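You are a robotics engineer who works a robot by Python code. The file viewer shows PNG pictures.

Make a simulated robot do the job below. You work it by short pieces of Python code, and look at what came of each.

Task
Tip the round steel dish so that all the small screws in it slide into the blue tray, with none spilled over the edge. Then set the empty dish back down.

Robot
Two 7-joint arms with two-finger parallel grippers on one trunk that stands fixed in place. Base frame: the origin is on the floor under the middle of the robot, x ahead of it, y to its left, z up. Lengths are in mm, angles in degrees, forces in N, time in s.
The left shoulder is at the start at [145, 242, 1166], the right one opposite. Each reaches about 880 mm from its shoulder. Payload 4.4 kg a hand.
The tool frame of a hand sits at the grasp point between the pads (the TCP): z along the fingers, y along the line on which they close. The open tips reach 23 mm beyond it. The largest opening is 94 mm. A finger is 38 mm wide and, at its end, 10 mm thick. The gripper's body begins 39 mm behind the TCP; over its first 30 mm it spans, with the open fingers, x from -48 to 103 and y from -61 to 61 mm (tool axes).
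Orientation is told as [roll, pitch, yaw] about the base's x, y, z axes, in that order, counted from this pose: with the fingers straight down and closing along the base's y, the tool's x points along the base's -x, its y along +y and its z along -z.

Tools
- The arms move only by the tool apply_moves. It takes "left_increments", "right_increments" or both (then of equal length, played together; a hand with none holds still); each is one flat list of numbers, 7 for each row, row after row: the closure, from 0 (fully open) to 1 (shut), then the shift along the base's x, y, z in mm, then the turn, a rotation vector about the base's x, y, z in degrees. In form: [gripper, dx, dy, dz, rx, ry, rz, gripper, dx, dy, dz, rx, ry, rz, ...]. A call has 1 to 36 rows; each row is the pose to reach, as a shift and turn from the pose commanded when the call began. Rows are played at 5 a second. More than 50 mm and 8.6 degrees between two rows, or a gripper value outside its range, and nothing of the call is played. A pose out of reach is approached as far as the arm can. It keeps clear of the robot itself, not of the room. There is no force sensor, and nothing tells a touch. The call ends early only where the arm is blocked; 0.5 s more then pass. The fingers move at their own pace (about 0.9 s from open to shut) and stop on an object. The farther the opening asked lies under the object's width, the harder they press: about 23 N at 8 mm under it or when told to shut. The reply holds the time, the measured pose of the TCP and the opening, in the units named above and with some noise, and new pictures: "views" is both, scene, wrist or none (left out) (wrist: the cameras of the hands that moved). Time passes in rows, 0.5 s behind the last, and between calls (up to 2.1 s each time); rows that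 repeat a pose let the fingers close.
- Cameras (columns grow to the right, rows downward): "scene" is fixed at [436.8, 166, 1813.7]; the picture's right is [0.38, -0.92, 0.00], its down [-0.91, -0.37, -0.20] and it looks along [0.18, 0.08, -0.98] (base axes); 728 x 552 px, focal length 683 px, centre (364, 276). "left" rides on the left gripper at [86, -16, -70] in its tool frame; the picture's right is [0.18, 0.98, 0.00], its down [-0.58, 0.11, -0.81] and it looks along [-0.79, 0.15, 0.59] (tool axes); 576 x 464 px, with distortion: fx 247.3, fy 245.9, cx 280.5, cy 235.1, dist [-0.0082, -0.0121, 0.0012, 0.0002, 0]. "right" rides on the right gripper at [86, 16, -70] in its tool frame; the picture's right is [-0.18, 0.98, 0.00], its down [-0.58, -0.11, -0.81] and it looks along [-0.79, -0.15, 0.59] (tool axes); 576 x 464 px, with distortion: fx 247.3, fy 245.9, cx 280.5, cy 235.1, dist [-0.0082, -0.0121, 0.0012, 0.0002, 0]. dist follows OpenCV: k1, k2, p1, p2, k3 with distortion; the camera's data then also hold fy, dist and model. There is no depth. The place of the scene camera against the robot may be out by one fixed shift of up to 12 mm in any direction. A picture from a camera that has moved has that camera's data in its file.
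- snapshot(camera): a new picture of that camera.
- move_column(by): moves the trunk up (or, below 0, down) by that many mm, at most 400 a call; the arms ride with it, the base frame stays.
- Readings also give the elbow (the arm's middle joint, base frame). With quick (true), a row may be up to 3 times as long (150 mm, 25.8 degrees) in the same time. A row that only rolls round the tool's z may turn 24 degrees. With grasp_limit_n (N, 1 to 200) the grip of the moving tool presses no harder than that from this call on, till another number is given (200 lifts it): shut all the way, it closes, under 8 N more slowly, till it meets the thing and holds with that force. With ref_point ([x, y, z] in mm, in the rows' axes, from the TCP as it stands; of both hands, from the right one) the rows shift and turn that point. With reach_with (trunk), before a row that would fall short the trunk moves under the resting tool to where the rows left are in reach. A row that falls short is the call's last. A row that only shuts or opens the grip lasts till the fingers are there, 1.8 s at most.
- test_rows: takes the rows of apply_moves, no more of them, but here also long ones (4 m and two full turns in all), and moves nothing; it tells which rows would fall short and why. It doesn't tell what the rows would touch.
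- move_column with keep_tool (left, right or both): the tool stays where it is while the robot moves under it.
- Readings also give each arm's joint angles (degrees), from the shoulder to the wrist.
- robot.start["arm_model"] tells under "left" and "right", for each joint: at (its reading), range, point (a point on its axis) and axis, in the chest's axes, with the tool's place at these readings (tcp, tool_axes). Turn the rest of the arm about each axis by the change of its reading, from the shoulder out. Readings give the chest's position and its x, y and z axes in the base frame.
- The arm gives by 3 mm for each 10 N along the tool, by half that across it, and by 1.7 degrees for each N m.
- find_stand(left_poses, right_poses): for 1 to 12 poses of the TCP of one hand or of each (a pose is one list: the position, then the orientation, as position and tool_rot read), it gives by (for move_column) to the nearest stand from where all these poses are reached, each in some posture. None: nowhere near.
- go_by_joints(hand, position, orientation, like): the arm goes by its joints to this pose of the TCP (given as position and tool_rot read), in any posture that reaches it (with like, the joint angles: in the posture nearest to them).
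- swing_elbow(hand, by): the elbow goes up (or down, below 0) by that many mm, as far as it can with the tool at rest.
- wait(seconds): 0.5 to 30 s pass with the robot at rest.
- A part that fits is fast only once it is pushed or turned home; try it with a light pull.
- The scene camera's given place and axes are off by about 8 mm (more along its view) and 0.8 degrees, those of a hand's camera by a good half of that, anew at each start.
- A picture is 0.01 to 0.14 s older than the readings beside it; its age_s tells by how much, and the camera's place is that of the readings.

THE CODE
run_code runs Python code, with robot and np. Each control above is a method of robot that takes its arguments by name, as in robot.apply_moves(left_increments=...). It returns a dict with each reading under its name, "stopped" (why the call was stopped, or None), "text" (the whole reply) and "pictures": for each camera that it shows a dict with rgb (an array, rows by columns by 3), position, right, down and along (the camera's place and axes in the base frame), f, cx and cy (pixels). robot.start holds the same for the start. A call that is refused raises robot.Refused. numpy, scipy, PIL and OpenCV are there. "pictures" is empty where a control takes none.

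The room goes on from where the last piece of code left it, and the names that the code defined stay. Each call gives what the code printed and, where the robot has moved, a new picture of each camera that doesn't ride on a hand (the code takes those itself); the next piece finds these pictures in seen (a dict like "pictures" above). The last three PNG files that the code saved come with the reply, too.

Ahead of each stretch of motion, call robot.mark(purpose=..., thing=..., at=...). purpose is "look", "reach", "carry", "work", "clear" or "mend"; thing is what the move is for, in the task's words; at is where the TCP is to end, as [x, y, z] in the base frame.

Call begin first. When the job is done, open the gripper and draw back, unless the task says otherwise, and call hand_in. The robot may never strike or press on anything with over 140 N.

Request:
begin()

```text
The code runs in /workdir/runs/start0.
time_s: 0.0
left_position: [404.4, 375.4, 1215.1]
left_tool_rot: [0.0, 0.1, 0.0]
left_width: 94.2
left_joint angles: [58.1, 131.3, -22.8, 130.4, -48.7, 85.1, -147.1]
left_elbow: [100.2, 545.3, 1386.2]
right_position: [573.9, -75.8, 1184.1]
right_tool_rot: [0.0, -0.1, 0.0]
right_width: 94.1
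right_joint angles: [104.3, 52.5, -54.3, 106.8, -77.0, 107.2, -99.6]
right_elbow: [488.9, -393.9, 1238.7]
trunk travel left (down, up): [-175.0, 213.0]
chest position: [105.5, -0.4, 1166.9]
chest axes: [[0.9576, 0.0, -0.2881], [0.0, 1.0, 0.0], [0.2881, 0.0, 0.9576]]
at 0 s; pictures: scene
```

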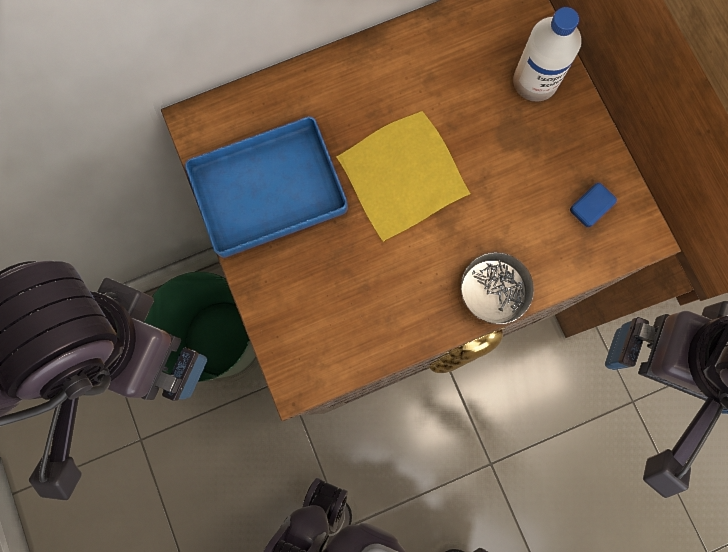

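```python
import cv2, pickle
from PIL import Image
print(robot.start.keys())
print(robot.start['text'])
print(robot.start['arm_model'])
P0={}
for c in ['scene','left','right']:
    r=robot.snapshot(camera=c)
    p=r['pictures'][c]; P0[c]=p
    print(c,{k:v for k,v in p.items() if k!='rgb'})
    im=Image.fromarray(p['rgb'])
    im.resize((im.width*2,im.height*2),Image.LANCZOS).save(c+'0.png')
```

```text
dict_keys(['stopped', 'text', 'time_s', 'left_position', 'left_tool_rot', 'left_width', 'left_joint angles', 'left_elbow', 'right_position', 'right_tool_rot', 'right_width', 'right_joint angles', 'right_elbow', 'trunk travel left (down, up)', 'chest position', 'chest axes', 'pictures', 'arm_model'])
time_s: 0.0
left_position: [404.4, 375.4, 1215.1]
left_tool_rot: [0.0, 0.1, 0.0]
left_width: 94.2
left_joint angles: [58.1, 131.3, -22.8, 130.4, -48.7, 85.1, -147.1]
left_elbow: [100.2, 545.3, 1386.2]
right_position: [573.9, -75.8, 1184.1]
right_tool_rot: [0.0, -0.1, 0.0]
right_width: 94.1
right_joint angles: [104.3, 52.5, -54.3, 106.8, -77.0, 107.2, -99.6]
right_elbow: [488.9, -393.9, 1238.7]
trunk travel left (down, up): [-175.0, 213.0]
chest position: [105.5, -0.4, 1166.9]
chest axes: [[0.9576, 0.0, -0.2881], [0.0, 1.0, 0.0], [0.2881, 0.0, 0.9576]]
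{'left': {'at': [58.08, 131.35, -22.85, 130.38, -48.66, 85.15, -147.08], 'range': [[-66.0, 170.0], [-23.0, 147.0], [-147.0, 147.0], [2.0, 144.0], [-164.0, 164.0], [-115.0, 115.0], [-172.0, 172.0]], 'point': [[20.0, 170.8, 0.0], [38.5, 241.7, 9.8], [-0.5, 332.5, 63.3], [-66.5, 543.4, 207.7], [32.5, 502.5, 249.5], [226.5, 375.3, 287.1], [242.3, 375.3, 234.5]], 'axis': [[0.0, -0.9553, -0.2955], [0.5288, -0.2508, 0.8108], [0.3474, -0.8077, -0.4764], [0.5083, 0.5891, -0.6281], [-0.8253, 0.5415, -0.1601], [0.5203, 0.8395, 0.1569], [-0.2883, -0.0002, 0.9575]], 'slides': [False, False, False, False, False, False, False], 'tcp': [273.2, 375.3, 132.0], 'tool_axes': [[-0.9575, -0.0001, -0.2883], [-0.0002, 1.0, 0.0002], [0.2883, 0.0002, -0.9575]]}, 'right': {'at': [104.28, 52.5, -54.34, 106.79, -76.97, 107.2, -99.63], 'range': [[-66.0, 170.0], [-23.0, 147.0], [-147.0, 147.0], [2.0, 144.0], [-164.0, 164.0], [-115.0, 115.0], [-172.0, 172.0]], 'point': [[20.0, -170.8, 0.0], [41.2, -236.7, 26.0], [130.0, -292.1, 66.8], [347.1, -394.7, 176.4], [381.7, -297.9, 228.1], [398.0, -76.7, 305.7], [413.8, -76.7, 253.0]], 'axis': [[0.0, -0.9553, 0.2955], [0.2467, -0.2864, -0.9258], [0.7908, -0.4927, 0.3632], [-0.527, -0.2464, 0.8134], [0.0695, 0.9414, 0.3302], [-0.9441, 0.169, -0.2832], [0.2874, 0.0006, -0.9578]], 'slides': [False, False, False, False, False, False, False], 'tcp': [444.5, -76.6, 150.5], 'tool_axes': [[-0.9578, 0.0017, -0.2874], [0.0015, 1.0, 0.0011], [0.2874, 0.0006, -0.9578]]}}
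scene {'position': array([ 436.8,  166. , 1813.7]), 'right': array([ 0.3812, -0.9245,  0.    ]), 'down': array([-0.9062, -0.3737, -0.198 ]), 'along': array([ 0.1831,  0.0755, -0.9802]), 'f': 683.2, 'cx': 364.0, 'cy': 276.0, 'age_s': 0.035}
left {'position': array([ 318.2,  358.6, 1283.7]), 'right': array([-1.859e-01,  9.826e-01,  6.000e-04]), 'down': array([0.5803, 0.1093, 0.807 ]), 'along': array([ 0.7929,  0.1504, -0.5904]), 'f': 247.3, 'cx': 280.5, 'cy': 235.1, 'fy': 245.9, 'dist': array([-0.0082, -0.0121,  0.0012,  0.0002,  0.    ]), 'model': 'radial', 'age_s': 0.049}
right {'position': array([ 488.3,  -60.4, 1253.4]), 'right': array([ 1.836e-01,  9.830e-01, -6.000e-04]), 'down': array([ 0.5824, -0.1084,  0.8056]), 'along': array([ 0.7919, -0.1482, -0.5924]), 'f': 247.3, 'cx': 280.5, 'cy': 235.1, 'fy': 245.9, 'dist': array([-0.0082, -0.0121,  0.0012,  0.0002,  0.    ]), 'model': 'radial', 'age_s': 0.025}
at 0 s; pictures: scene0.png, left0.png, right0.png
```

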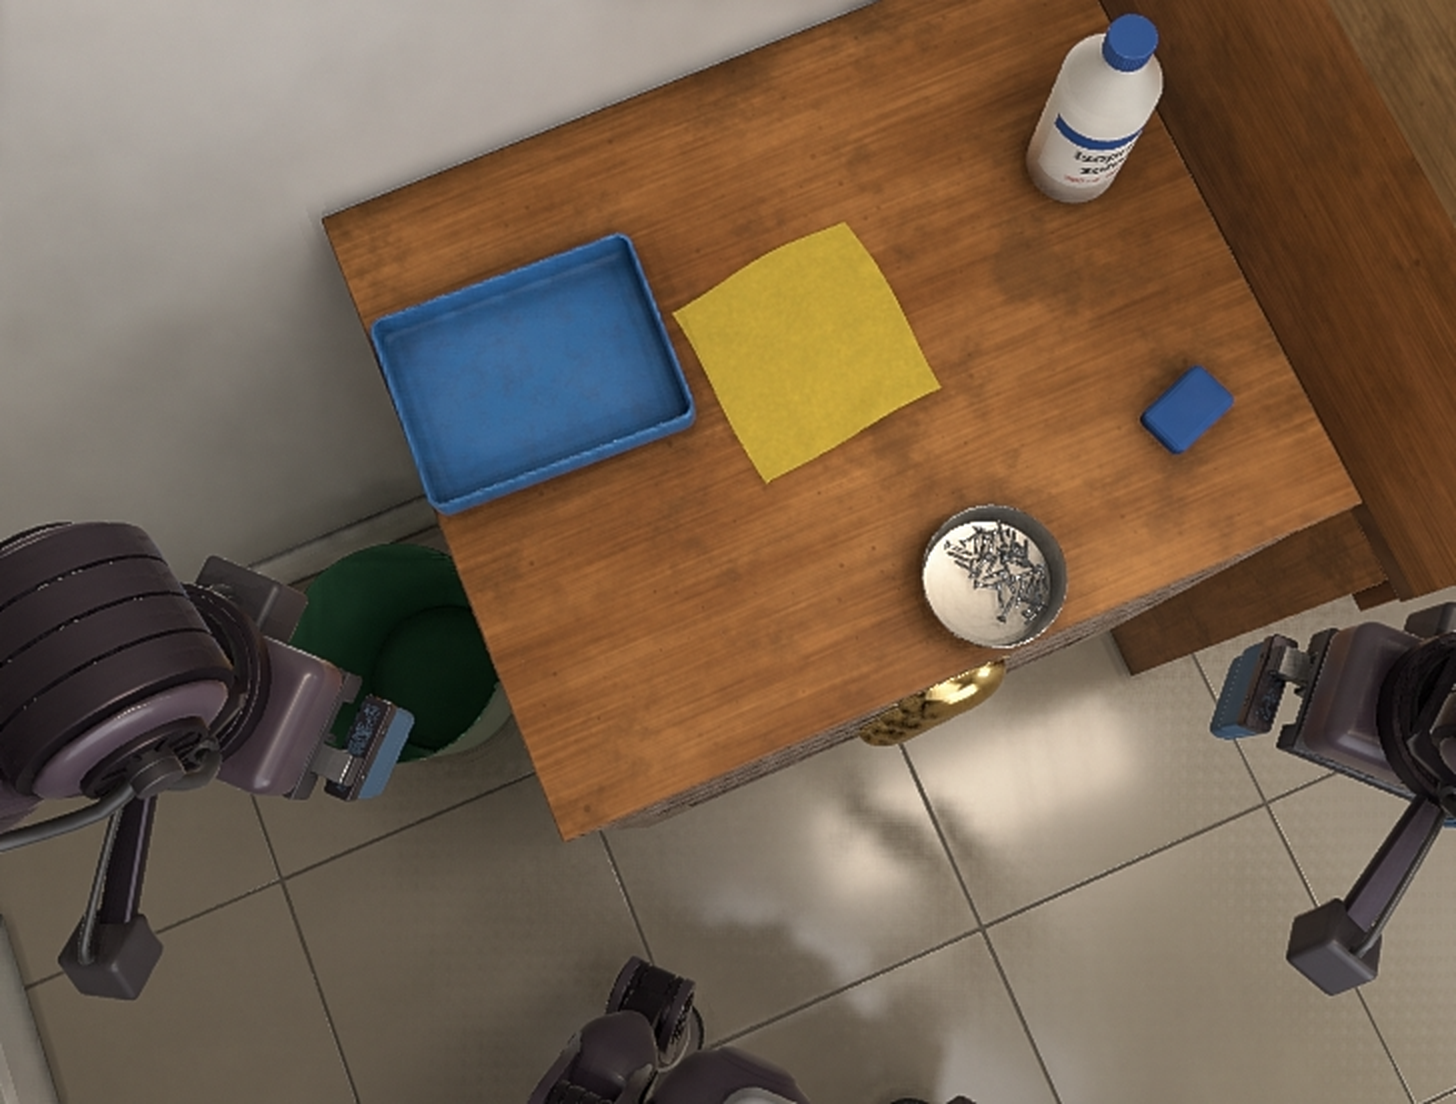

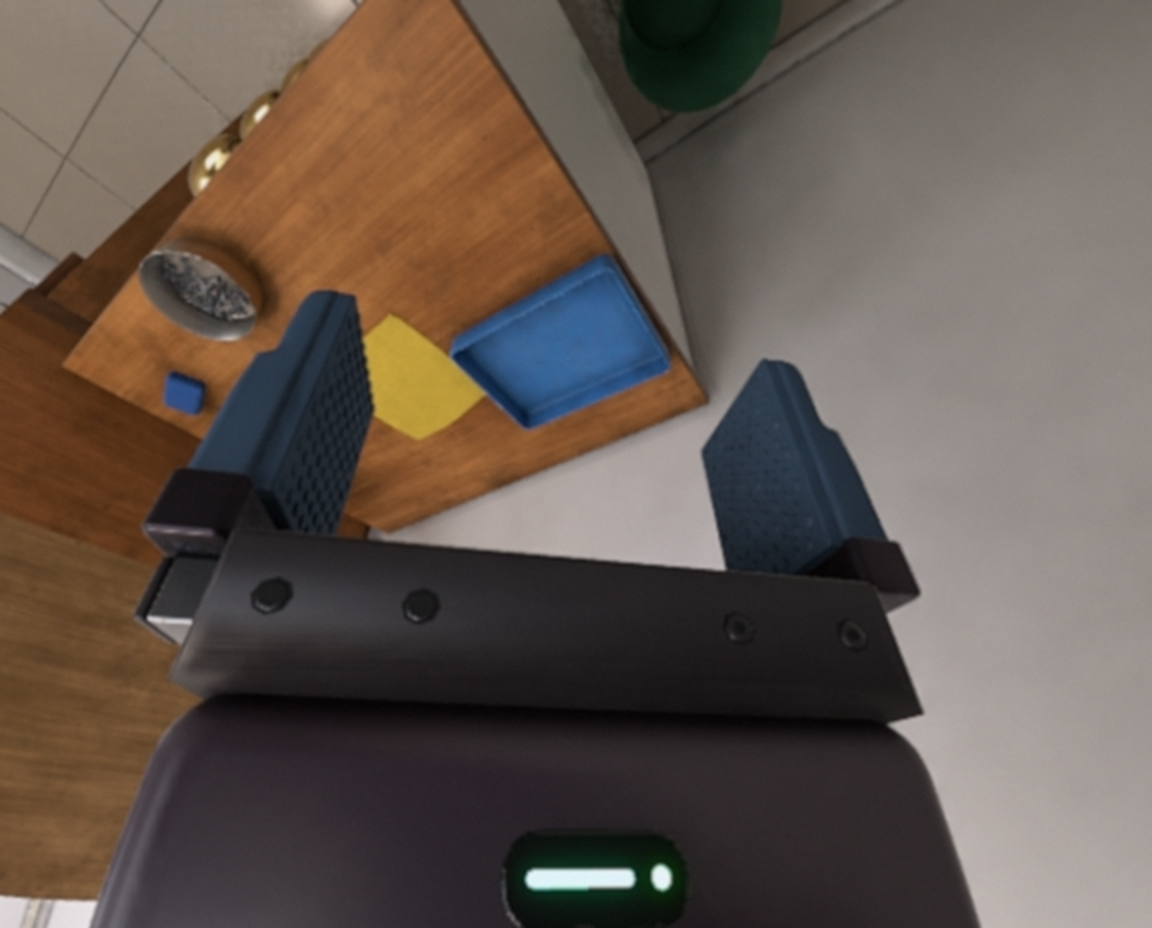

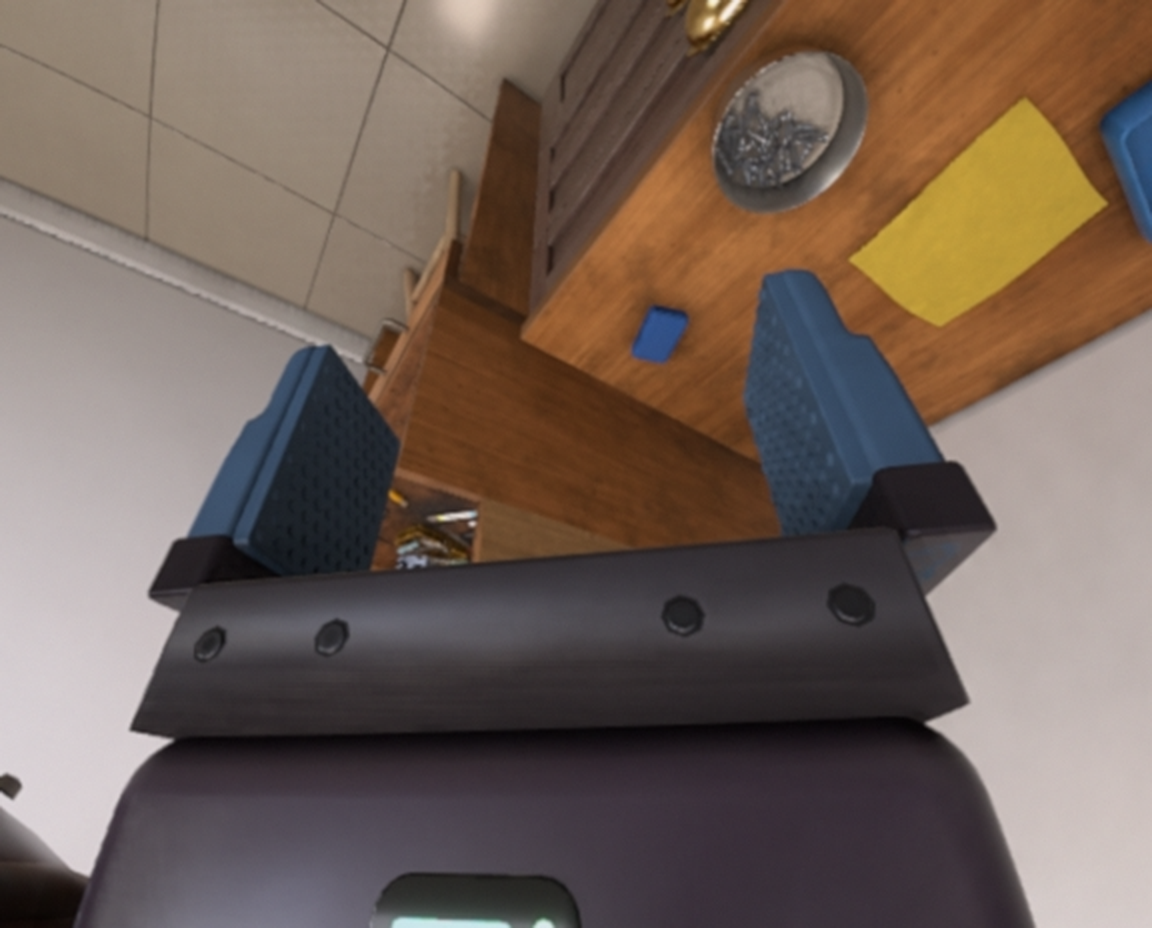

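```python
def ray(p,uv):
    uv=np.array(uv,float).reshape(-1,2)
    K=np.array([[p['f'],0,p['cx']],[0,p.get('fy',p['f']),p['cy']],[0,0,1.]])
    d=p.get('dist',np.zeros(5))
    n=cv2.undistortPoints(uv.reshape(-1,1,2),K,np.array(d,float)).reshape(-1,2)
    v=n[:,:1]*p['right']+n[:,1:]*p['down']+p['along']
    return v/np.linalg.norm(v,axis=1,keepdims=True)
def proj(p,X):
    X=np.array(X,float).reshape(-1,3)-p['position']
    c=np.stack([X@p['right'],X@p['down'],X@p['along']],1)
    K=np.array([[p['f'],0,p['cx']],[0,p.get('fy',p['f']),p['cy']],[0,0,1.]])
    d=p.get('dist',np.zeros(5))
    return cv2.projectPoints(c,np.zeros(3),np.zeros(3),K,np.array(d,float))[0].reshape(-1,2)
def onz(p,uv,z):
    v=ray(p,uv); t=(z-p['position'][2])/v[:,2]
    return p['position']+v*t[:,None]
def tri(obs):
    A=np.zeros((3,3));b=np.zeros(3)
    L=[]
    for p,uv in obs:
        v=ray(p,uv)[0]; M=np.eye(3)-np.outer(v,v); A+=M;b+=M@p['position'];L.append((M,p['position']))
    X=np.linalg.solve(A,b)
    return X.round(1),[round(float(np.linalg.norm(M@(X-o))),1) for M,o in L]
def crop(p,box,s,name,pts=None):
    im=Image.fromarray(p['rgb']).crop(box); im=im.resize((im.width*s,im.height*s),Image.BICUBIC)
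    a=np.array(im)
    if pts is not None:
        for u,v in pts:
            cv2.circle(a,(int((u+.5-box[0])*s),int((v+.5-box[1])*s)),2,(255,0,0),-1)
    Image.fromarray(a).save(name)
S,L,R=P0['scene'],P0['left'],P0['right']
h=lambda *a: np.array(a)/2-0.25
print('table back-left',tri([(S,h(322,218)),(L,h(708,401))]))
print('table front-right',tri([(S,h(1361,503)),(L,h(64,366)),(R,h(523,339))]))
print('cloth a',tri([(S,h(767,483)),(L,h(390,314)),(R,h(1025,98))]))
print('cloth b',tri([(S,h(940,387)),(R,h(850,260))]))
print('cloth c',tri([(S,h(845,223)),(L,h(421,439)),(R,h(940,326))]))
print('cloth d',tri([(S,h(674,314)),(R,h(1107,204))]))
print('tray FL',tri([(S,h(441,508)),(L,h(609,257))]))
print('tray FR',tri([(S,h(692,413)),(L,h(452,352)),(R,h(1103,126))]))
print('tray BR',tri([(S,h(624,236)),(L,h(526,426))]))
print('tray BL',tri([(S,h(374,325)),(L,h(668,370))]))
crop(S,(445,235,555,345),9,'a.png')
crop(R,(340,10,450,120),9,'b.png')
crop(L,(50,100,150,190),10,'c.png')
```

```text
table back-left (array([746.9, 636.8, 822.5]), [0.6, 0.6])
table front-right (array([ 831.1, -172.9,  820.8]), [8.2, 2.6, 10.4])
cloth a (array([667.8, 239. , 841.9]), [10.2, 1.7, 9.8])
cloth b (array([787.4, 148.4, 834.4]), [10.5, 10.5])
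cloth c (array([883.8, 262.8, 833. ]), [10.4, 0.9, 10.8])
cloth d (array([762.5, 351.7, 840.1]), [10.1, 10.1])
tray FL (array([571.3, 453.4, 826. ]), [1.1, 1.1])
tray FR (array([693.9, 306.2, 851.3]), [8.8, 4.7, 12.9])
tray BR (array([812.2, 405.3, 848.9]), [1.0, 1.0])
tray BL (array([673.6, 547.8, 859.5]), [1.4, 1.4])
at 0 s; pictures: a.png, b.png, c.png
```

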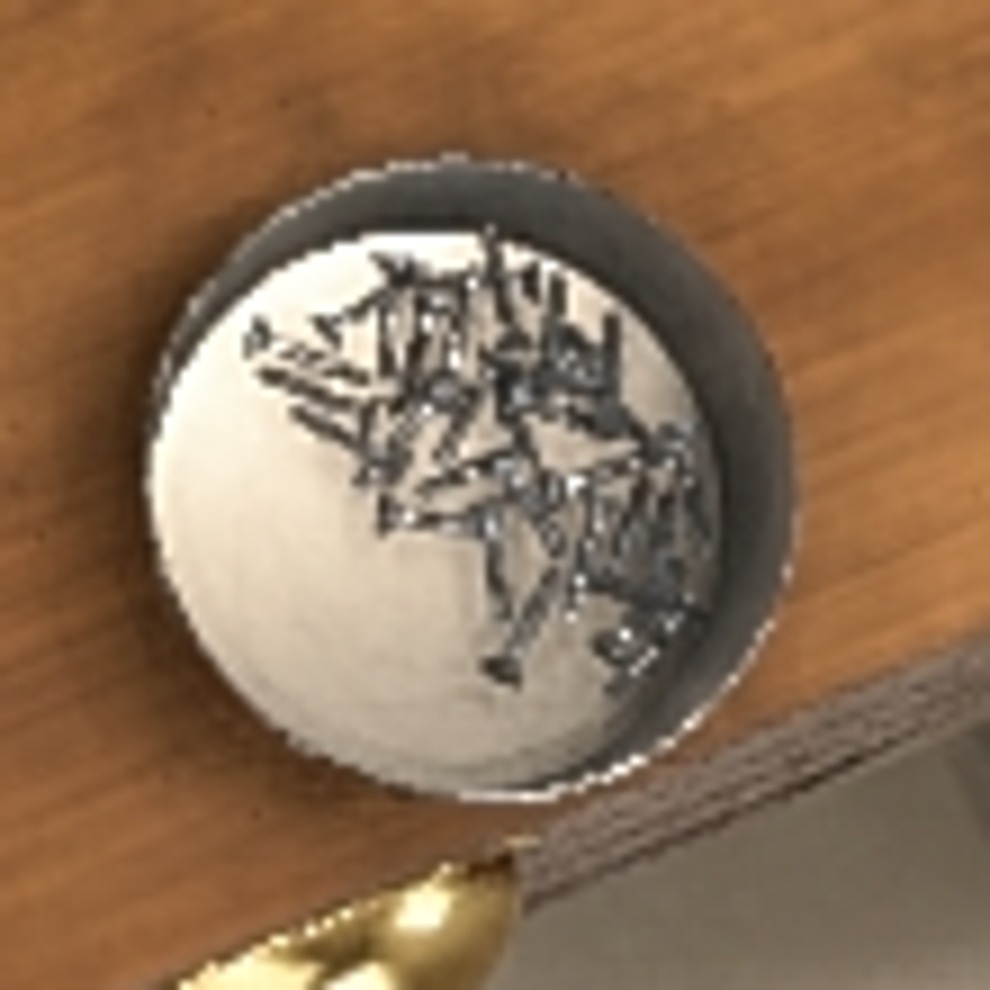

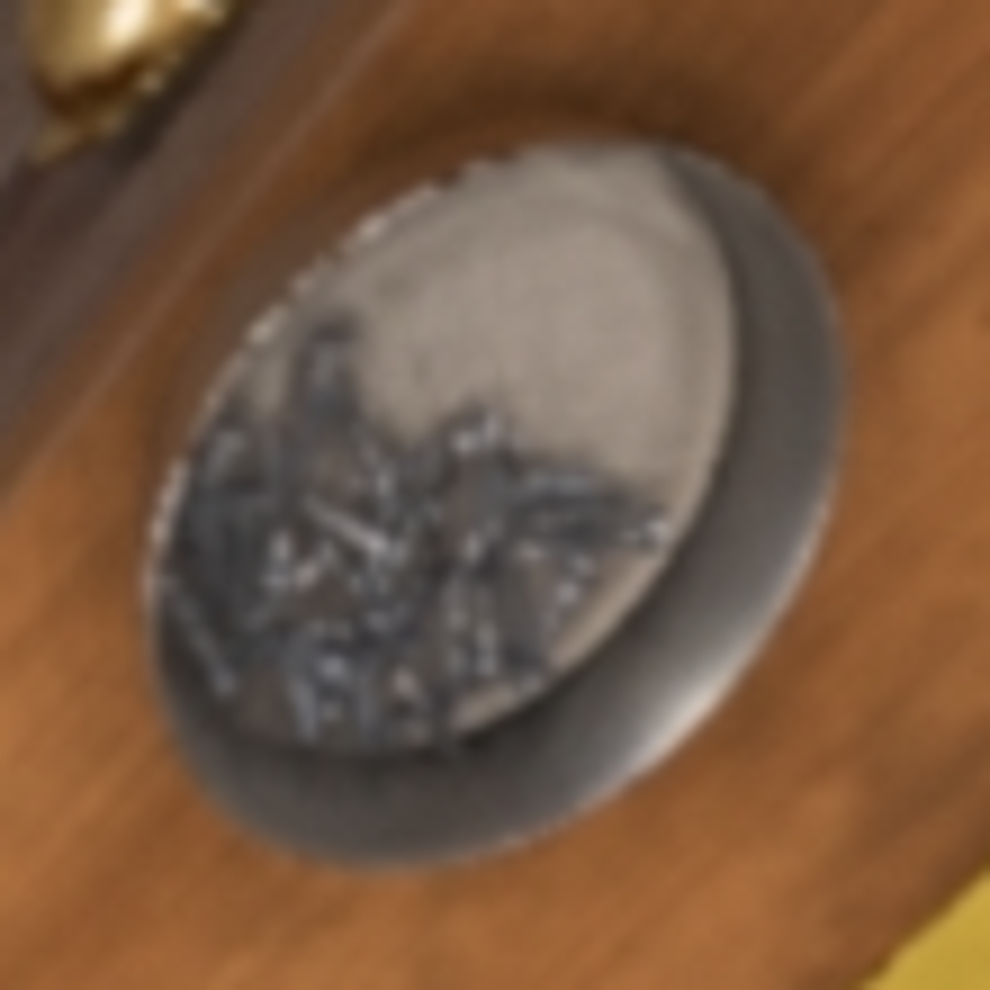

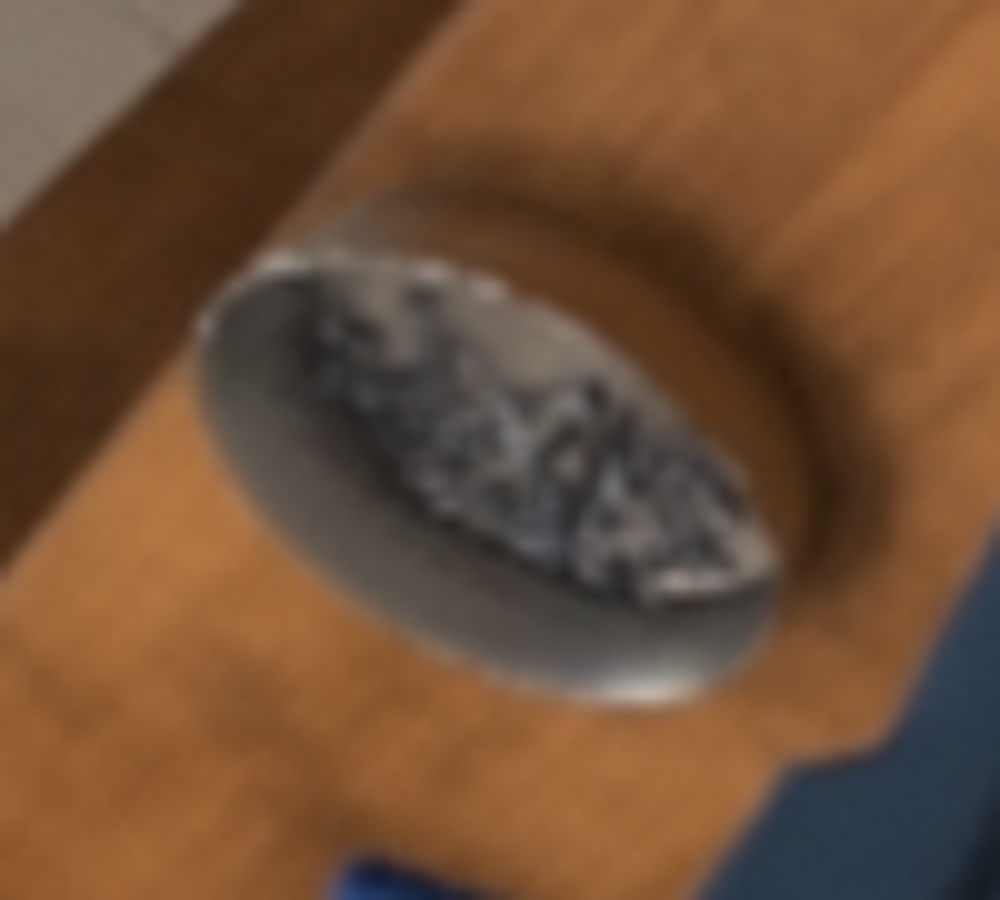

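```python
def avg(cam,n=6):
    ps=[robot.snapshot(camera=cam)['pictures'][cam] for i in range(n)]
    p=dict(ps[0]); p['rgb']=np.mean([q['rgb'].astype(float) for q in ps],0).round().astype(np.uint8)
    for k in ['position','right','down','along']: p[k]=np.mean([q[k] for q in ps],0)
    return p
S,L,R=avg('scene'),avg('left'),avg('right')
def tiles(p,pts,name,hw=12,s=10,cols=5):
    T=[]
    for (u,v) in pts:
        M=np.array([[s,0,-(u-hw)*s],[0,s,-(v-hw)*s]],float)
        t=cv2.warpAffine(p['rgb'],M,(2*hw*s,2*hw*s),flags=cv2.INTER_CUBIC)
        cv2.drawMarker(t,(hw*s,hw*s),(255,0,0),cv2.MARKER_CROSS,10,1)
        cv2.putText(t,'%.1f,%.1f'%(u,v),(3,14),0,0.5,(255,255,255),1)
        t[:1]=0;t[:,:1]=0
        T.append(t)
    while len(T)%cols:T.append(np.zeros_like(T[0]))
    Image.fromarray(np.vstack([np.hstack(T[i:i+cols]) for i in range(0,len(T),cols)])).save(name)
sp=[h(322,218),h(1361,503),h(565,841),h(767,483),h(940,387),h(845,223),h(674,314),h(441,508),h(692,413),h(624,236),h(374,325),h(1198,366),h(1233,402),h(1177,453),h(1142,415)]
lp=[h(708,401),h(64,366),h(390,314),h(421,439),h(609,257),h(452,352),h(526,426),h(668,370),h(185,393),h(385,530)]
rp=[h(523,339),h(1025,98),h(850,260),h(940,326),h(1107,204),h(1103,126),h(660,334)]
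tiles(S,sp,'a.png');tiles(L,lp,'b.png');tiles(R,rp,'c.png')
```

```text
at 0 s; pictures: a.png, b.png, c.png
```

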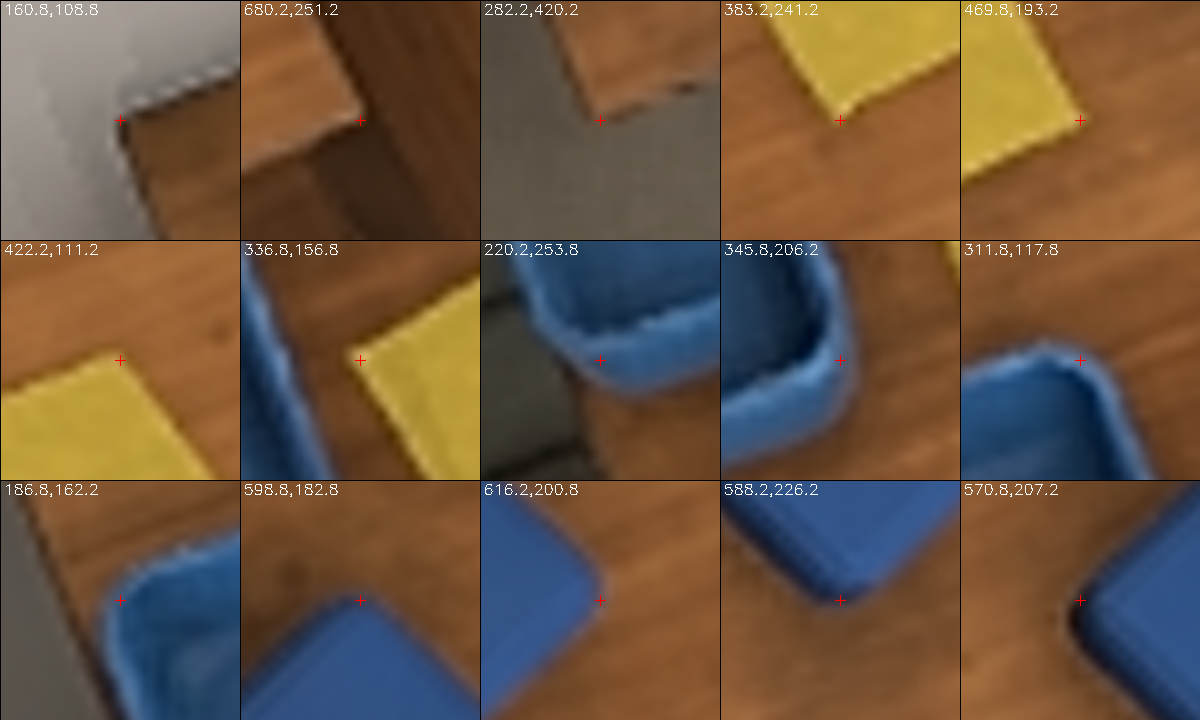

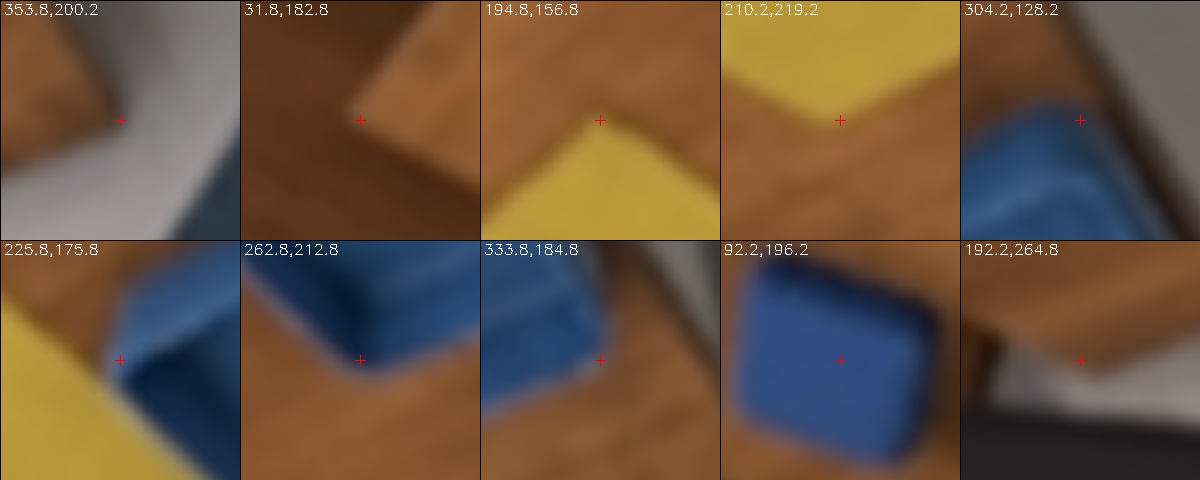

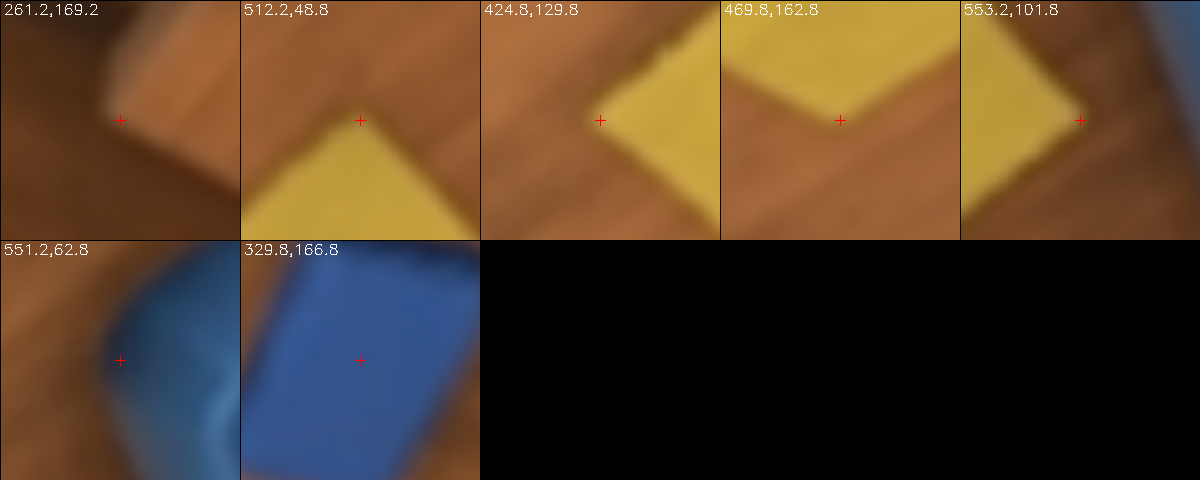

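```python
from scipy.optimize import least_squares
from scipy.spatial.transform import Rotation as Rot
def adj(p,d):
    # d: shift and rotvec(deg) in camera axes
    C=np.stack([p['right'],p['down'],p['along']],1)
    U,_,Vt=np.linalg.svd(C);C=U@Vt
    q=dict(p);q['position']=p['position']+C@d[:3]
    C2=C@Rot.from_rotvec(np.radians(d[3:6])).as_matrix()
    q['right'],q['down'],q['along']=C2.T
    return q
def cz(box,s,pts): return (np.array(pts,float)+.5)/s-.5+np.array(box[:2])
pts={ 'BL':dict(S=(160.6,109.0),L=(354.3,200.8)),
 'FR':dict(S=(680.8,250.6),L=(30.5,182.4),R=(259.6,168.8)),
 'a':dict(S=(383.0,241.6),L=(194.8,156.0),R=(512.1,47.7)),
 'b':dict(S=(470.2,193.3),R=(423.5,129.4)),
 'c':dict(S=(421.8,110.2),L=(209.4,219.8),R=(469.6,163.3)),
 'd':dict(S=(335.2,156.0),R=(554.0,101.4)),
 'tFL':dict(S=(218.2,253.2),L=(303.3,133.2)),
 'tFR':dict(S=(344.8,206.0),L=(225.0,177.7)),
 'tBR':dict(S=(311.8,117.3),L=(263.2,214.2)),
 'tBL':dict(S=(186.2,161.5),L=(333.8,185.4)),
 'er':dict(S=(594.5,204.5),L=(91.0,197.3),R=(329.8,168.0))}
rimS=cz((445,235),9,[(455,157),(570,178),(690,255),(770,370),(800,490),(775,620),(690,730),(590,785),(490,798),(380,785),(290,740),(200,650),(148,490),(165,380),(220,270),(290,208),(370,172)])
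rimR=cz((340,10),9,[(600,138),(720,160),(810,250),(845,390),(815,540),(740,670),(650,765),(530,840),(390,870),(260,840),(180,740),(150,600),(175,480),(260,330),(370,232),(480,165)])
rimL=cz((50,100),10,[(290,260),(205,325),(205,410),(270,530),(400,630),(520,685),(640,705),(740,670),(780,590),(750,500),(670,400),(570,322),(480,283)])
flS=cz((445,235),9,[(420,233),(520,240),(620,295),(690,390),(722,510),(705,620),(630,720),(320,252),(240,305),(185,380)])
flR=cz((340,10),9,[(675,165),(725,260),(738,370),(715,490),(650,600),(560,685),(450,742),(340,755),(250,735)])
flL=cz((50,100),10,[(320,370),(370,440),(450,515),(560,578),(660,602),(740,590)])
names=list(pts)
def circ(c,r,n=180):
    a=np.linspace(0,2*np.pi,n,endpoint=False)
    return np.stack([c[0]+r*np.cos(a),c[1]+r*np.sin(a),np.full(n,c[2])],1)
def cres(p,uv,c,r):
    X=onz(p,uv,c[2]); d=X[:,:2]-c[:2]; n=np.linalg.norm(d,axis=1,keepdims=True)
    Y=X.copy();Y[:,:2]=c[:2]+d/n*r
    T=Y.copy();T[:,0]+=-d[:,1]/n[:,0];T[:,1]+=d[:,0]/n[:,0]
    a=proj(p,Y);t=proj(p,T)-a;t/=np.linalg.norm(t,axis=1,keepdims=True)
    e=uv-a
    return e[:,0]*t[:,1]-e[:,1]*t[:,0]
def unpack(x):
    cams=dict(S=adj(S,x[0:6]),L=adj(L,x[6:12]),R=adj(R,x[12:18]))
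    zt,ht,he,cx,cy,hr,rr,rf=x[18:26]
    X={}
    for i,n in enumerate(names):
        z=zt+(ht if n[0]=='t' else he if n=='er' else 1 if len(n)==1 else 0)
        X[n]=np.array([x[26+2*i],x[27+2*i],z])
    return cams,X
def res(x):
    cams,X=unpack(x); zt,ht,he,cx,cy,hr,rr,rf=x[18:26]
    r=[x[0:3]/[7,7,9],x[3:6]/0.5,x[6:9]/3,x[9:12]/0.3,x[12:15]/3,x[15:18]/0.3]
    for n in names:
        for c,uv in pts[n].items(): r.append((proj(cams[c],X[n])[0]-uv)/(0.9 if n[0] in 'te' else 0.6))
    for c,a,b in [('S',rimS,flS),('R',rimR,flR),('L',rimL,flL)]:
        r.append(cres(cams[c],a,np.array([cx,cy,zt+hr]),rr)/0.8)
        r.append(cres(cams[c],b,np.array([cx,cy,zt+2]),rf)/0.8)
    return np.concatenate(r)
x0=np.r_[np.zeros(18),830,30,15,680,60,30,52,48,np.concatenate([onz(S,pts[n]['S'],830)[0,:2] for n in names])]
sol=least_squares(res,x0); x=sol.x
np.set_printoptions(precision=2,suppress=True,linewidth=150)
sd=np.sqrt(np.diag(np.linalg.inv(sol.jac.T@sol.jac)))
print(sol.cost,len(sol.fun));print(x[:18].reshape(3,6));print(x[18:26],sd[18:26])
cams,X=unpack(x)
for n in names: print(n,X[n],[ (c,proj(cams[c],X[n])[0]-uv) for c,uv in pts[n].items()])
print('FL',onz(cams['S'],(282.2,420.4),x[18]))
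print('bottle',onz(cams['S'],h(1072,160),x[18]))
```

```text
15.307942565290793 141
[[-2.74  0.39 12.5  -0.59 -0.31  0.31]
 [ 0.61 -0.8  -3.31  0.06 -0.35 -0.13]
 [ 0.04  1.98  2.58 -0.4   0.13  0.07]]
[844.43  30.04  11.94 653.26  66.21  31.81  49.69  45.09] [5.14 2.84 3.03 3.47 2.59 1.06 0.5  0.58]
BL [726.26 622.7  844.43] [('S', array([-0.01,  0.06])), ('L', array([0.  , 0.15]))]
FR [ 809.43 -162.33  844.43] [('S', array([-0.11,  0.29])), ('L', array([-0.38,  0.63])), ('R', array([0.31, 0.18]))]
a [661.39 237.95 845.43] [('S', array([-0.29,  0.13])), ('L', array([0.08, 0.15])), ('R', array([-0.28,  0.01]))]
b [776.36 146.31 845.43] [('S', array([0.3 , 0.29])), ('R', array([0.5 , 0.35]))]
c [870.73 258.83 845.43] [('S', array([0.17, 0.04])), ('L', array([ 0.07, -0.03])), ('R', array([0.18, 0.05]))]
d [755.47 351.11 845.43] [('S', array([0.05, 0.17])), ('R', array([0.14, 0.24]))]
tFL [552.85 442.08 874.46] [('S', array([-0.21,  0.27])), ('L', array([-0.2 ,  0.43]))]
tFR [682.69 304.6  874.46] [('S', array([ 0.07, -0.07])), ('L', array([ 0.09, -0.17]))]
tBR [787.54 399.8  874.46] [('S', array([-0.05,  0.14])), ('L', array([-0.04,  0.38]))]
tBL [659.   539.96 874.46] [('S', array([ 0.23, -0.29])), ('L', array([ 0.27, -0.61]))]
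er [823.49 -23.19 856.36] [('S', array([-0.47,  0.09])), ('L', array([0.  , 0.38])), ('R', array([-0.59,  0.16]))]
FL [[376.01 271.94 844.43]]
bottle [[981.06 117.85 844.43]]
at 0 s; pictures: none, as the robot has not moved
```

```python
AM=robot.start['arm_model']
chest_p=np.array(robot.start['chest position']); chest_R=np.array(robot.start['chest axes']).T
print(chest_R)
def fk(q,side='left',cp=None,cR=None):
    m=AM[side]; cp=chest_p if cp is None else cp; cR=chest_R if cR is None else cR
    Rm=np.eye(3);t=np.zeros(3);P=[];A=[]
    for i in range(7):
        a=np.array(m['axis'][i]);a/=np.linalg.norm(a);p=np.array(m['point'][i])
        P.append(cp+cR@(Rm@p+t));A.append(cR@Rm@a)
        Ri=Rot.from_rotvec(a*np.radians(q[i]-m['at'][i])).as_matrix()
        t=Rm@(p-Ri@p)+t;Rm=Rm@Ri
    return cp+cR@(Rm@np.array(m['tcp'])+t),cR@Rm@np.array(m['tool_axes']).T,np.array(P),np.array(A)
for s in ['left','right']:
    o=fk(AM[s]['at'],s);print(o[0]);print(o[1]);print(o[2]);print(o[3])
R0=np.diag([-1.,1,-1])
def rpy2R(r): return Rot.from_euler('xyz',r,degrees=True).as_matrix()@R0
def R2rpy(M): return Rot.from_matrix(M@R0.T).as_euler('xyz',degrees=True)
Sc=cams['S']
a=cv2.resize(S['rgb'],None,fx=3,fy=3,interpolation=cv2.INTER_CUBIC)
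def dr(P,col,closed=True):
    uv=proj(Sc,P); cv2.polylines(a,[((uv+.5)*3).astype(np.int32)],closed,col,1)
for s in ['left','right']:
    t,Rm,P,A=fk(AM[s]['at'],s)
    t=np.array(robot.start[s+'_position'])
    dr(P[3:],(0,255,0),False)
    for z in [-39]:
        dr([t+Rm@np.array(k+(z,)) for k in [(-48,-61),(-48,61),(103,61),(103,-61)]],(255,255,0))
    for y in (-47,47): dr([t+Rm@np.array([xx,y,z]) for xx,z in [(-19,23),(19,23),(19,-39),(-19,-39)]],(0,255,255))
    dr(circ(P[5],50),(255,0,0))
    dr(circ(t+Rm@np.array([86,-16 if s=='left' else 16,-70]),2),(255,0,0))
Image.fromarray(a[700:1560,0:800]).save('a.png');Image.fromarray(a[800:1560,1700:]).save('b.png')
print('handle',tri([(cams['S'],h(1000,668)),(cams['R'],h(700,50))]))
```

```text
[[ 0.96  0.    0.29]
 [ 0.    1.    0.  ]
 [-0.29  0.    0.96]]
[ 405.15  374.9  1214.59]
[[-1. -0.  0.]
 [-0.  1.  0.]
 [-0.  0. -1.]]
[[ 124.65  170.4  1161.14]
 [ 145.19  241.3  1165.19]
 [ 123.26  332.1  1227.66]
 [ 101.66  543.   1384.95]
 [ 208.5   502.1  1396.46]
 [ 405.11  374.9  1376.57]
 [ 405.09  374.9  1321.65]]
[[-0.09 -0.96 -0.28]
 [ 0.74 -0.25  0.62]
 [ 0.2  -0.81 -0.56]
 [ 0.31  0.59 -0.75]
 [-0.84  0.54  0.08]
 [ 0.54  0.84  0.  ]
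 [-0.   -0.    1.  ]]
[ 574.51  -77.   1182.96]
[[-1.  0. -0.]
 [ 0.  1.  0.]
 [ 0.  0. -1.]]
[[ 124.65 -171.2  1161.14]
 [ 152.44 -237.1  1179.93]
 [ 249.23 -292.5  1193.41]
 [ 488.7  -395.1  1235.82]
 [ 536.73 -298.3  1275.36]
 [ 574.7   -77.1  1344.97]
 [ 574.64  -77.1  1289.96]]
[[ 0.09 -0.96  0.28]
 [-0.03 -0.29 -0.96]
 [ 0.86 -0.49  0.12]
 [-0.27 -0.25  0.93]
 [ 0.16  0.94  0.3 ]
 [-0.99  0.17  0.  ]
 [-0.    0.   -1.  ]]
handle (array([616.6,  25.2, 770.9]), [4.0, 4.0])
at 0 s; pictures: a.png, b.png
```

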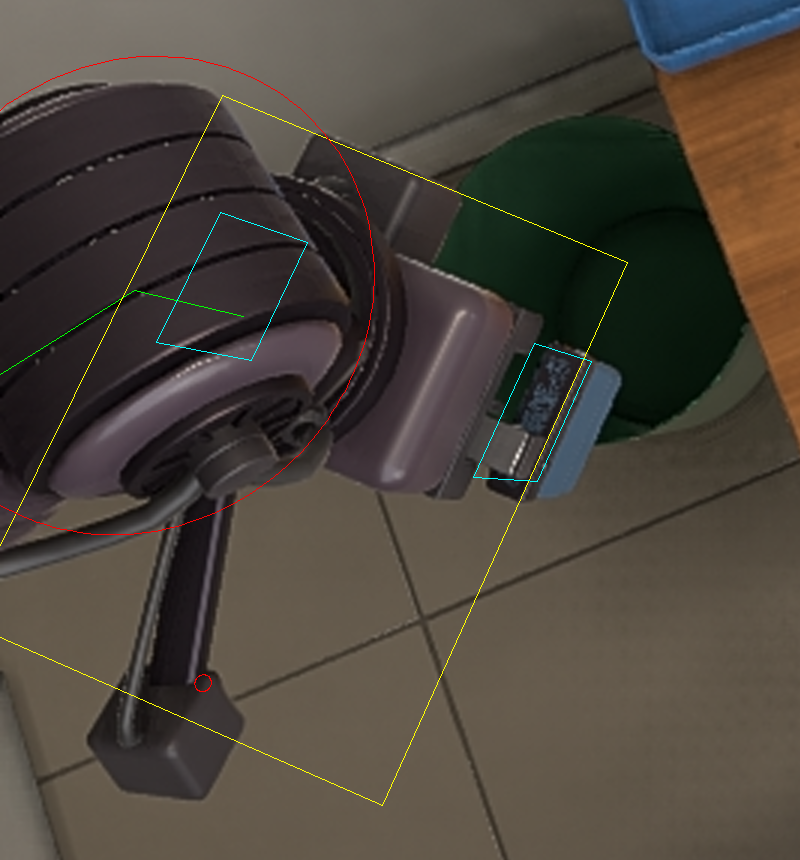

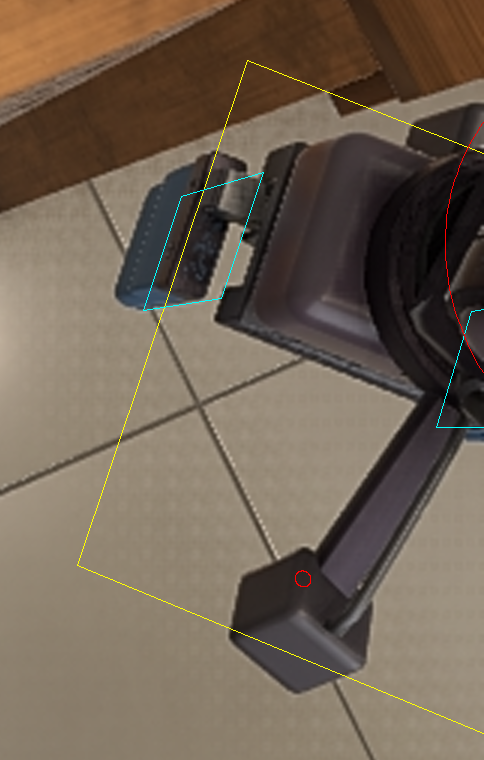

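```python
from scipy.spatial.transform import Slerp
def Rz(a): return Rot.from_euler('z',a,degrees=True).as_matrix()
def Rx(a): return Rot.from_euler('x',a,degrees=True).as_matrix()
def Ry(a): return Rot.from_euler('y',a,degrees=True).as_matrix()
ZT=844.4; DC=np.array([653.3,66.2,ZT+31.8]); RR=50.
TH=35.;FL=6.;AL=165.
def handinD(th=TH,fl=FL):
    c,s=np.cos(np.radians(th)),np.sin(np.radians(th))
    M=np.stack([[0,c,-s],[1,0,0],[0,-s,-c]],1)
    return np.array([RR-3.8,4.,4.]),Ry(fl)@M
tD,RD=handinD()
Rg=Rz(AL)@RD; pg=DC+Rz(AL)@tD
print(pg,R2rpy(Rg),np.linalg.det(Rg))
cmd=[np.array(robot.start['left_position']),rpy2R([0,0,0])]
def mkrows(poses,c=None):
    c=cmd if c is None else c
    out=[];mx=[0,0];pp,pr=c
    for p,M,g in poses:
        out+= [float(g)]+list(map(float,p-c[0]))+list(map(float,Rot.from_matrix(M@c[1].T).as_rotvec(degrees=True)))
        mx[0]=max(mx[0],np.linalg.norm(p-pp));mx[1]=max(mx[1],np.degrees(Rot.from_matrix(M@pr.T).magnitude()));pp,pr=p,M
    print('rows',len(poses),'max step',np.round(mx,1))
    return out
def go(poses,**k):
    r=robot.apply_moves(left_increments=mkrows(poses),**k)
    print(r['text'])
    if r['stopped'] is None: cmd[0],cmd[1]=poses[-1][0].copy(),poses[-1][1].copy()
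    return r
def ease(n,a=0.25):
    t=np.linspace(0,1,1001);v=np.minimum(1,np.minimum(t,1-t)/a+0.08);s=np.cumsum(v);s=(s-s[0])/(s[-1]-s[0])
    return np.interp(np.arange(1,n+1)/n,t,s)
def bez(P,s):
    P=[np.array(p,float) for p in P]
    while len(P)>1:P=[(1-s)*a+s*b for a,b in zip(P,P[1:])]
    return P[0]
def arc(P,ss):
    u=np.linspace(0,1,400);Q=np.array([bez(P,t) for t in u]);d=np.r_[0,np.cumsum(np.linalg.norm(np.diff(Q,axis=0),axis=1))]
    return [bez(P,np.interp(s*d[-1],d,u)) for s in ss]
def slerp(A,B,s): return Rot.from_rotvec(Rot.from_matrix(B@A.T).as_rotvec()*s).as_matrix()@A
def ik(q,p,M):
    q=np.array(q,float)
    for i in range(60):
        t,Rm,P,A=fk(q)
        e=np.r_[(p-t)/300,Rot.from_matrix(M@Rm.T).as_rotvec()]
        if np.linalg.norm(e)<1e-4:break
        J=np.vstack([np.cross(A,t-P).T/300,A.T])
        q+=np.degrees(J.T@np.linalg.solve(J@J.T+1e-5*np.eye(6),e))*0.7
    return q
ppre=pg+Rz(AL)@np.array([5,14,48.])
ss=ease(17)
path=arc([cmd[0],cmd[0]+[40,-50,-170],ppre+[-70,110,25],ppre],ss)
G=1-30/94
app=[(p,slerp(cmd[1],Rg,s),G*min(1,s*1.3)) for p,s in zip(path,ss)]
RH=np.array([[574+dx,-76+dy,z] for dx in(-19,0,19) for dy in(-57,57) for z in(1161,1190,1223)]+[[478,-58,1245]])
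def segd(a,b,X):
    t=np.clip((X-a)@(b-a)/((b-a)@(b-a)),0,1);return np.linalg.norm(a+t[:,None]*(b-a)-X,axis=1).min()
q=np.array(AM['left']['at'])
for p,M,g in app+[(pg,Rg,G)]:
    q=ik(q,p,M);t,Rm,P,A=fk(q)
    print(p.round(),q.round(),'elbow',P[3].round(),'dist to right hand',round(segd(P[4],P[5],RH)),round(segd(P[5],t,RH)))
qg=q.copy()
print(robot.test_rows(left_increments=mkrows(app+[(pg*.5+ppre*.5,Rg,G),(pg,Rg,G)]))['text'])
```

```text
[607.64  74.29 880.2 ] [ -7.31 -34.78  79.19] 0.9999999999999994
[ 406.  373. 1208.] [  58.  131.  -23.  131.  -50.   84. -146.] elbow [ 103.  543. 1385.] dist to right hand 445 420
[ 410.  368. 1194.] [  56.  131.  -22.  133.  -52.   81. -141.] elbow [ 109.  544. 1385.] dist to right hand 434 414
[ 416.  360. 1172.] [  51.  129.  -20.  135.  -56.   77. -134.] elbow [ 123.  547. 1382.] dist to right hand 417 403
[ 425.  346. 1143.] [  43.  125.  -13.  138.  -63.   75. -122.] elbow [ 150.  555. 1371.] dist to right hand 392 385
[ 437.  329. 1114.] [  21.  122.    6.  139.  -71.   73. -108.] elbow [ 185.  557. 1361.] dist to right hand 364 362
[ 449.  309. 1086.] [  5. 133.  15. 139. -75.  61. -97.] elbow [ 217.  514. 1406.] dist to right hand 334 334
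[ 463.  287. 1060.] [ -5. 142.  20. 139. -79.  52. -84.] elbow [ 257.  465. 1434.] dist to right hand 304 304
[ 477.  263. 1037.] [-13. 152.  24. 137. -83.  47. -69.] elbow [ 299.  415. 1446.] dist to right hand 272 272
[ 492.  238. 1015.] [-19. 160.  27. 134. -86.  44. -56.] elbow [ 335.  365. 1446.] dist to right hand 238 238
[508. 212. 995.] [-24. 168.  30. 130. -87.  44. -45.] elbow [ 365.  319. 1437.] dist to right hand 202 202
[524. 185. 978.] [-28. 175.  33. 125. -86.  45. -36.] elbow [ 388.  277. 1423.] dist to right hand 168 168
[541. 156. 963.] [-31. 181.  35. 120. -83.  47. -30.] elbow [ 405.  238. 1406.] dist to right hand 136 136
[559. 127. 949.] [-34. 187.  37. 113. -79.  50. -26.] elbow [ 417.  204. 1387.] dist to right hand 108 111
[575. 101. 939.] [-36. 191.  39. 106. -74.  53. -24.] elbow [ 425.  176. 1368.] dist to right hand 82 97
[587.  81. 933.] [-38. 195.  40. 101. -71.  56. -22.] elbow [ 430.  157. 1353.] dist to right hand 64 96
[595.  68. 930.] [-39. 197.  40.  97. -70.  58. -22.] elbow [ 432.  145. 1342.] dist to right hand 52 99
[599.  62. 928.] [-40. 198.  40.  95. -69.  59. -21.] elbow [ 433.  140. 1338.] dist to right hand 48 101
[608.  74. 880.] [-45. 200.  37.  92. -71.  56. -20.] elbow [ 447.  134. 1302.] dist to right hand 72 149
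rows 19 max step [36.4  6.2]
left hand would fall short: row 11, 12, 13, 14, 15, 16, 17, 18, 19 (row 11: joint 1, 2 at its end (1 is at the shoulder); short by 31.0 mm and 5.0 degrees; another posture of the arm reaches the last pose; with reach_with the robot looks for a place from which the rows are in reach)
at 0 s; pictures: scene
```

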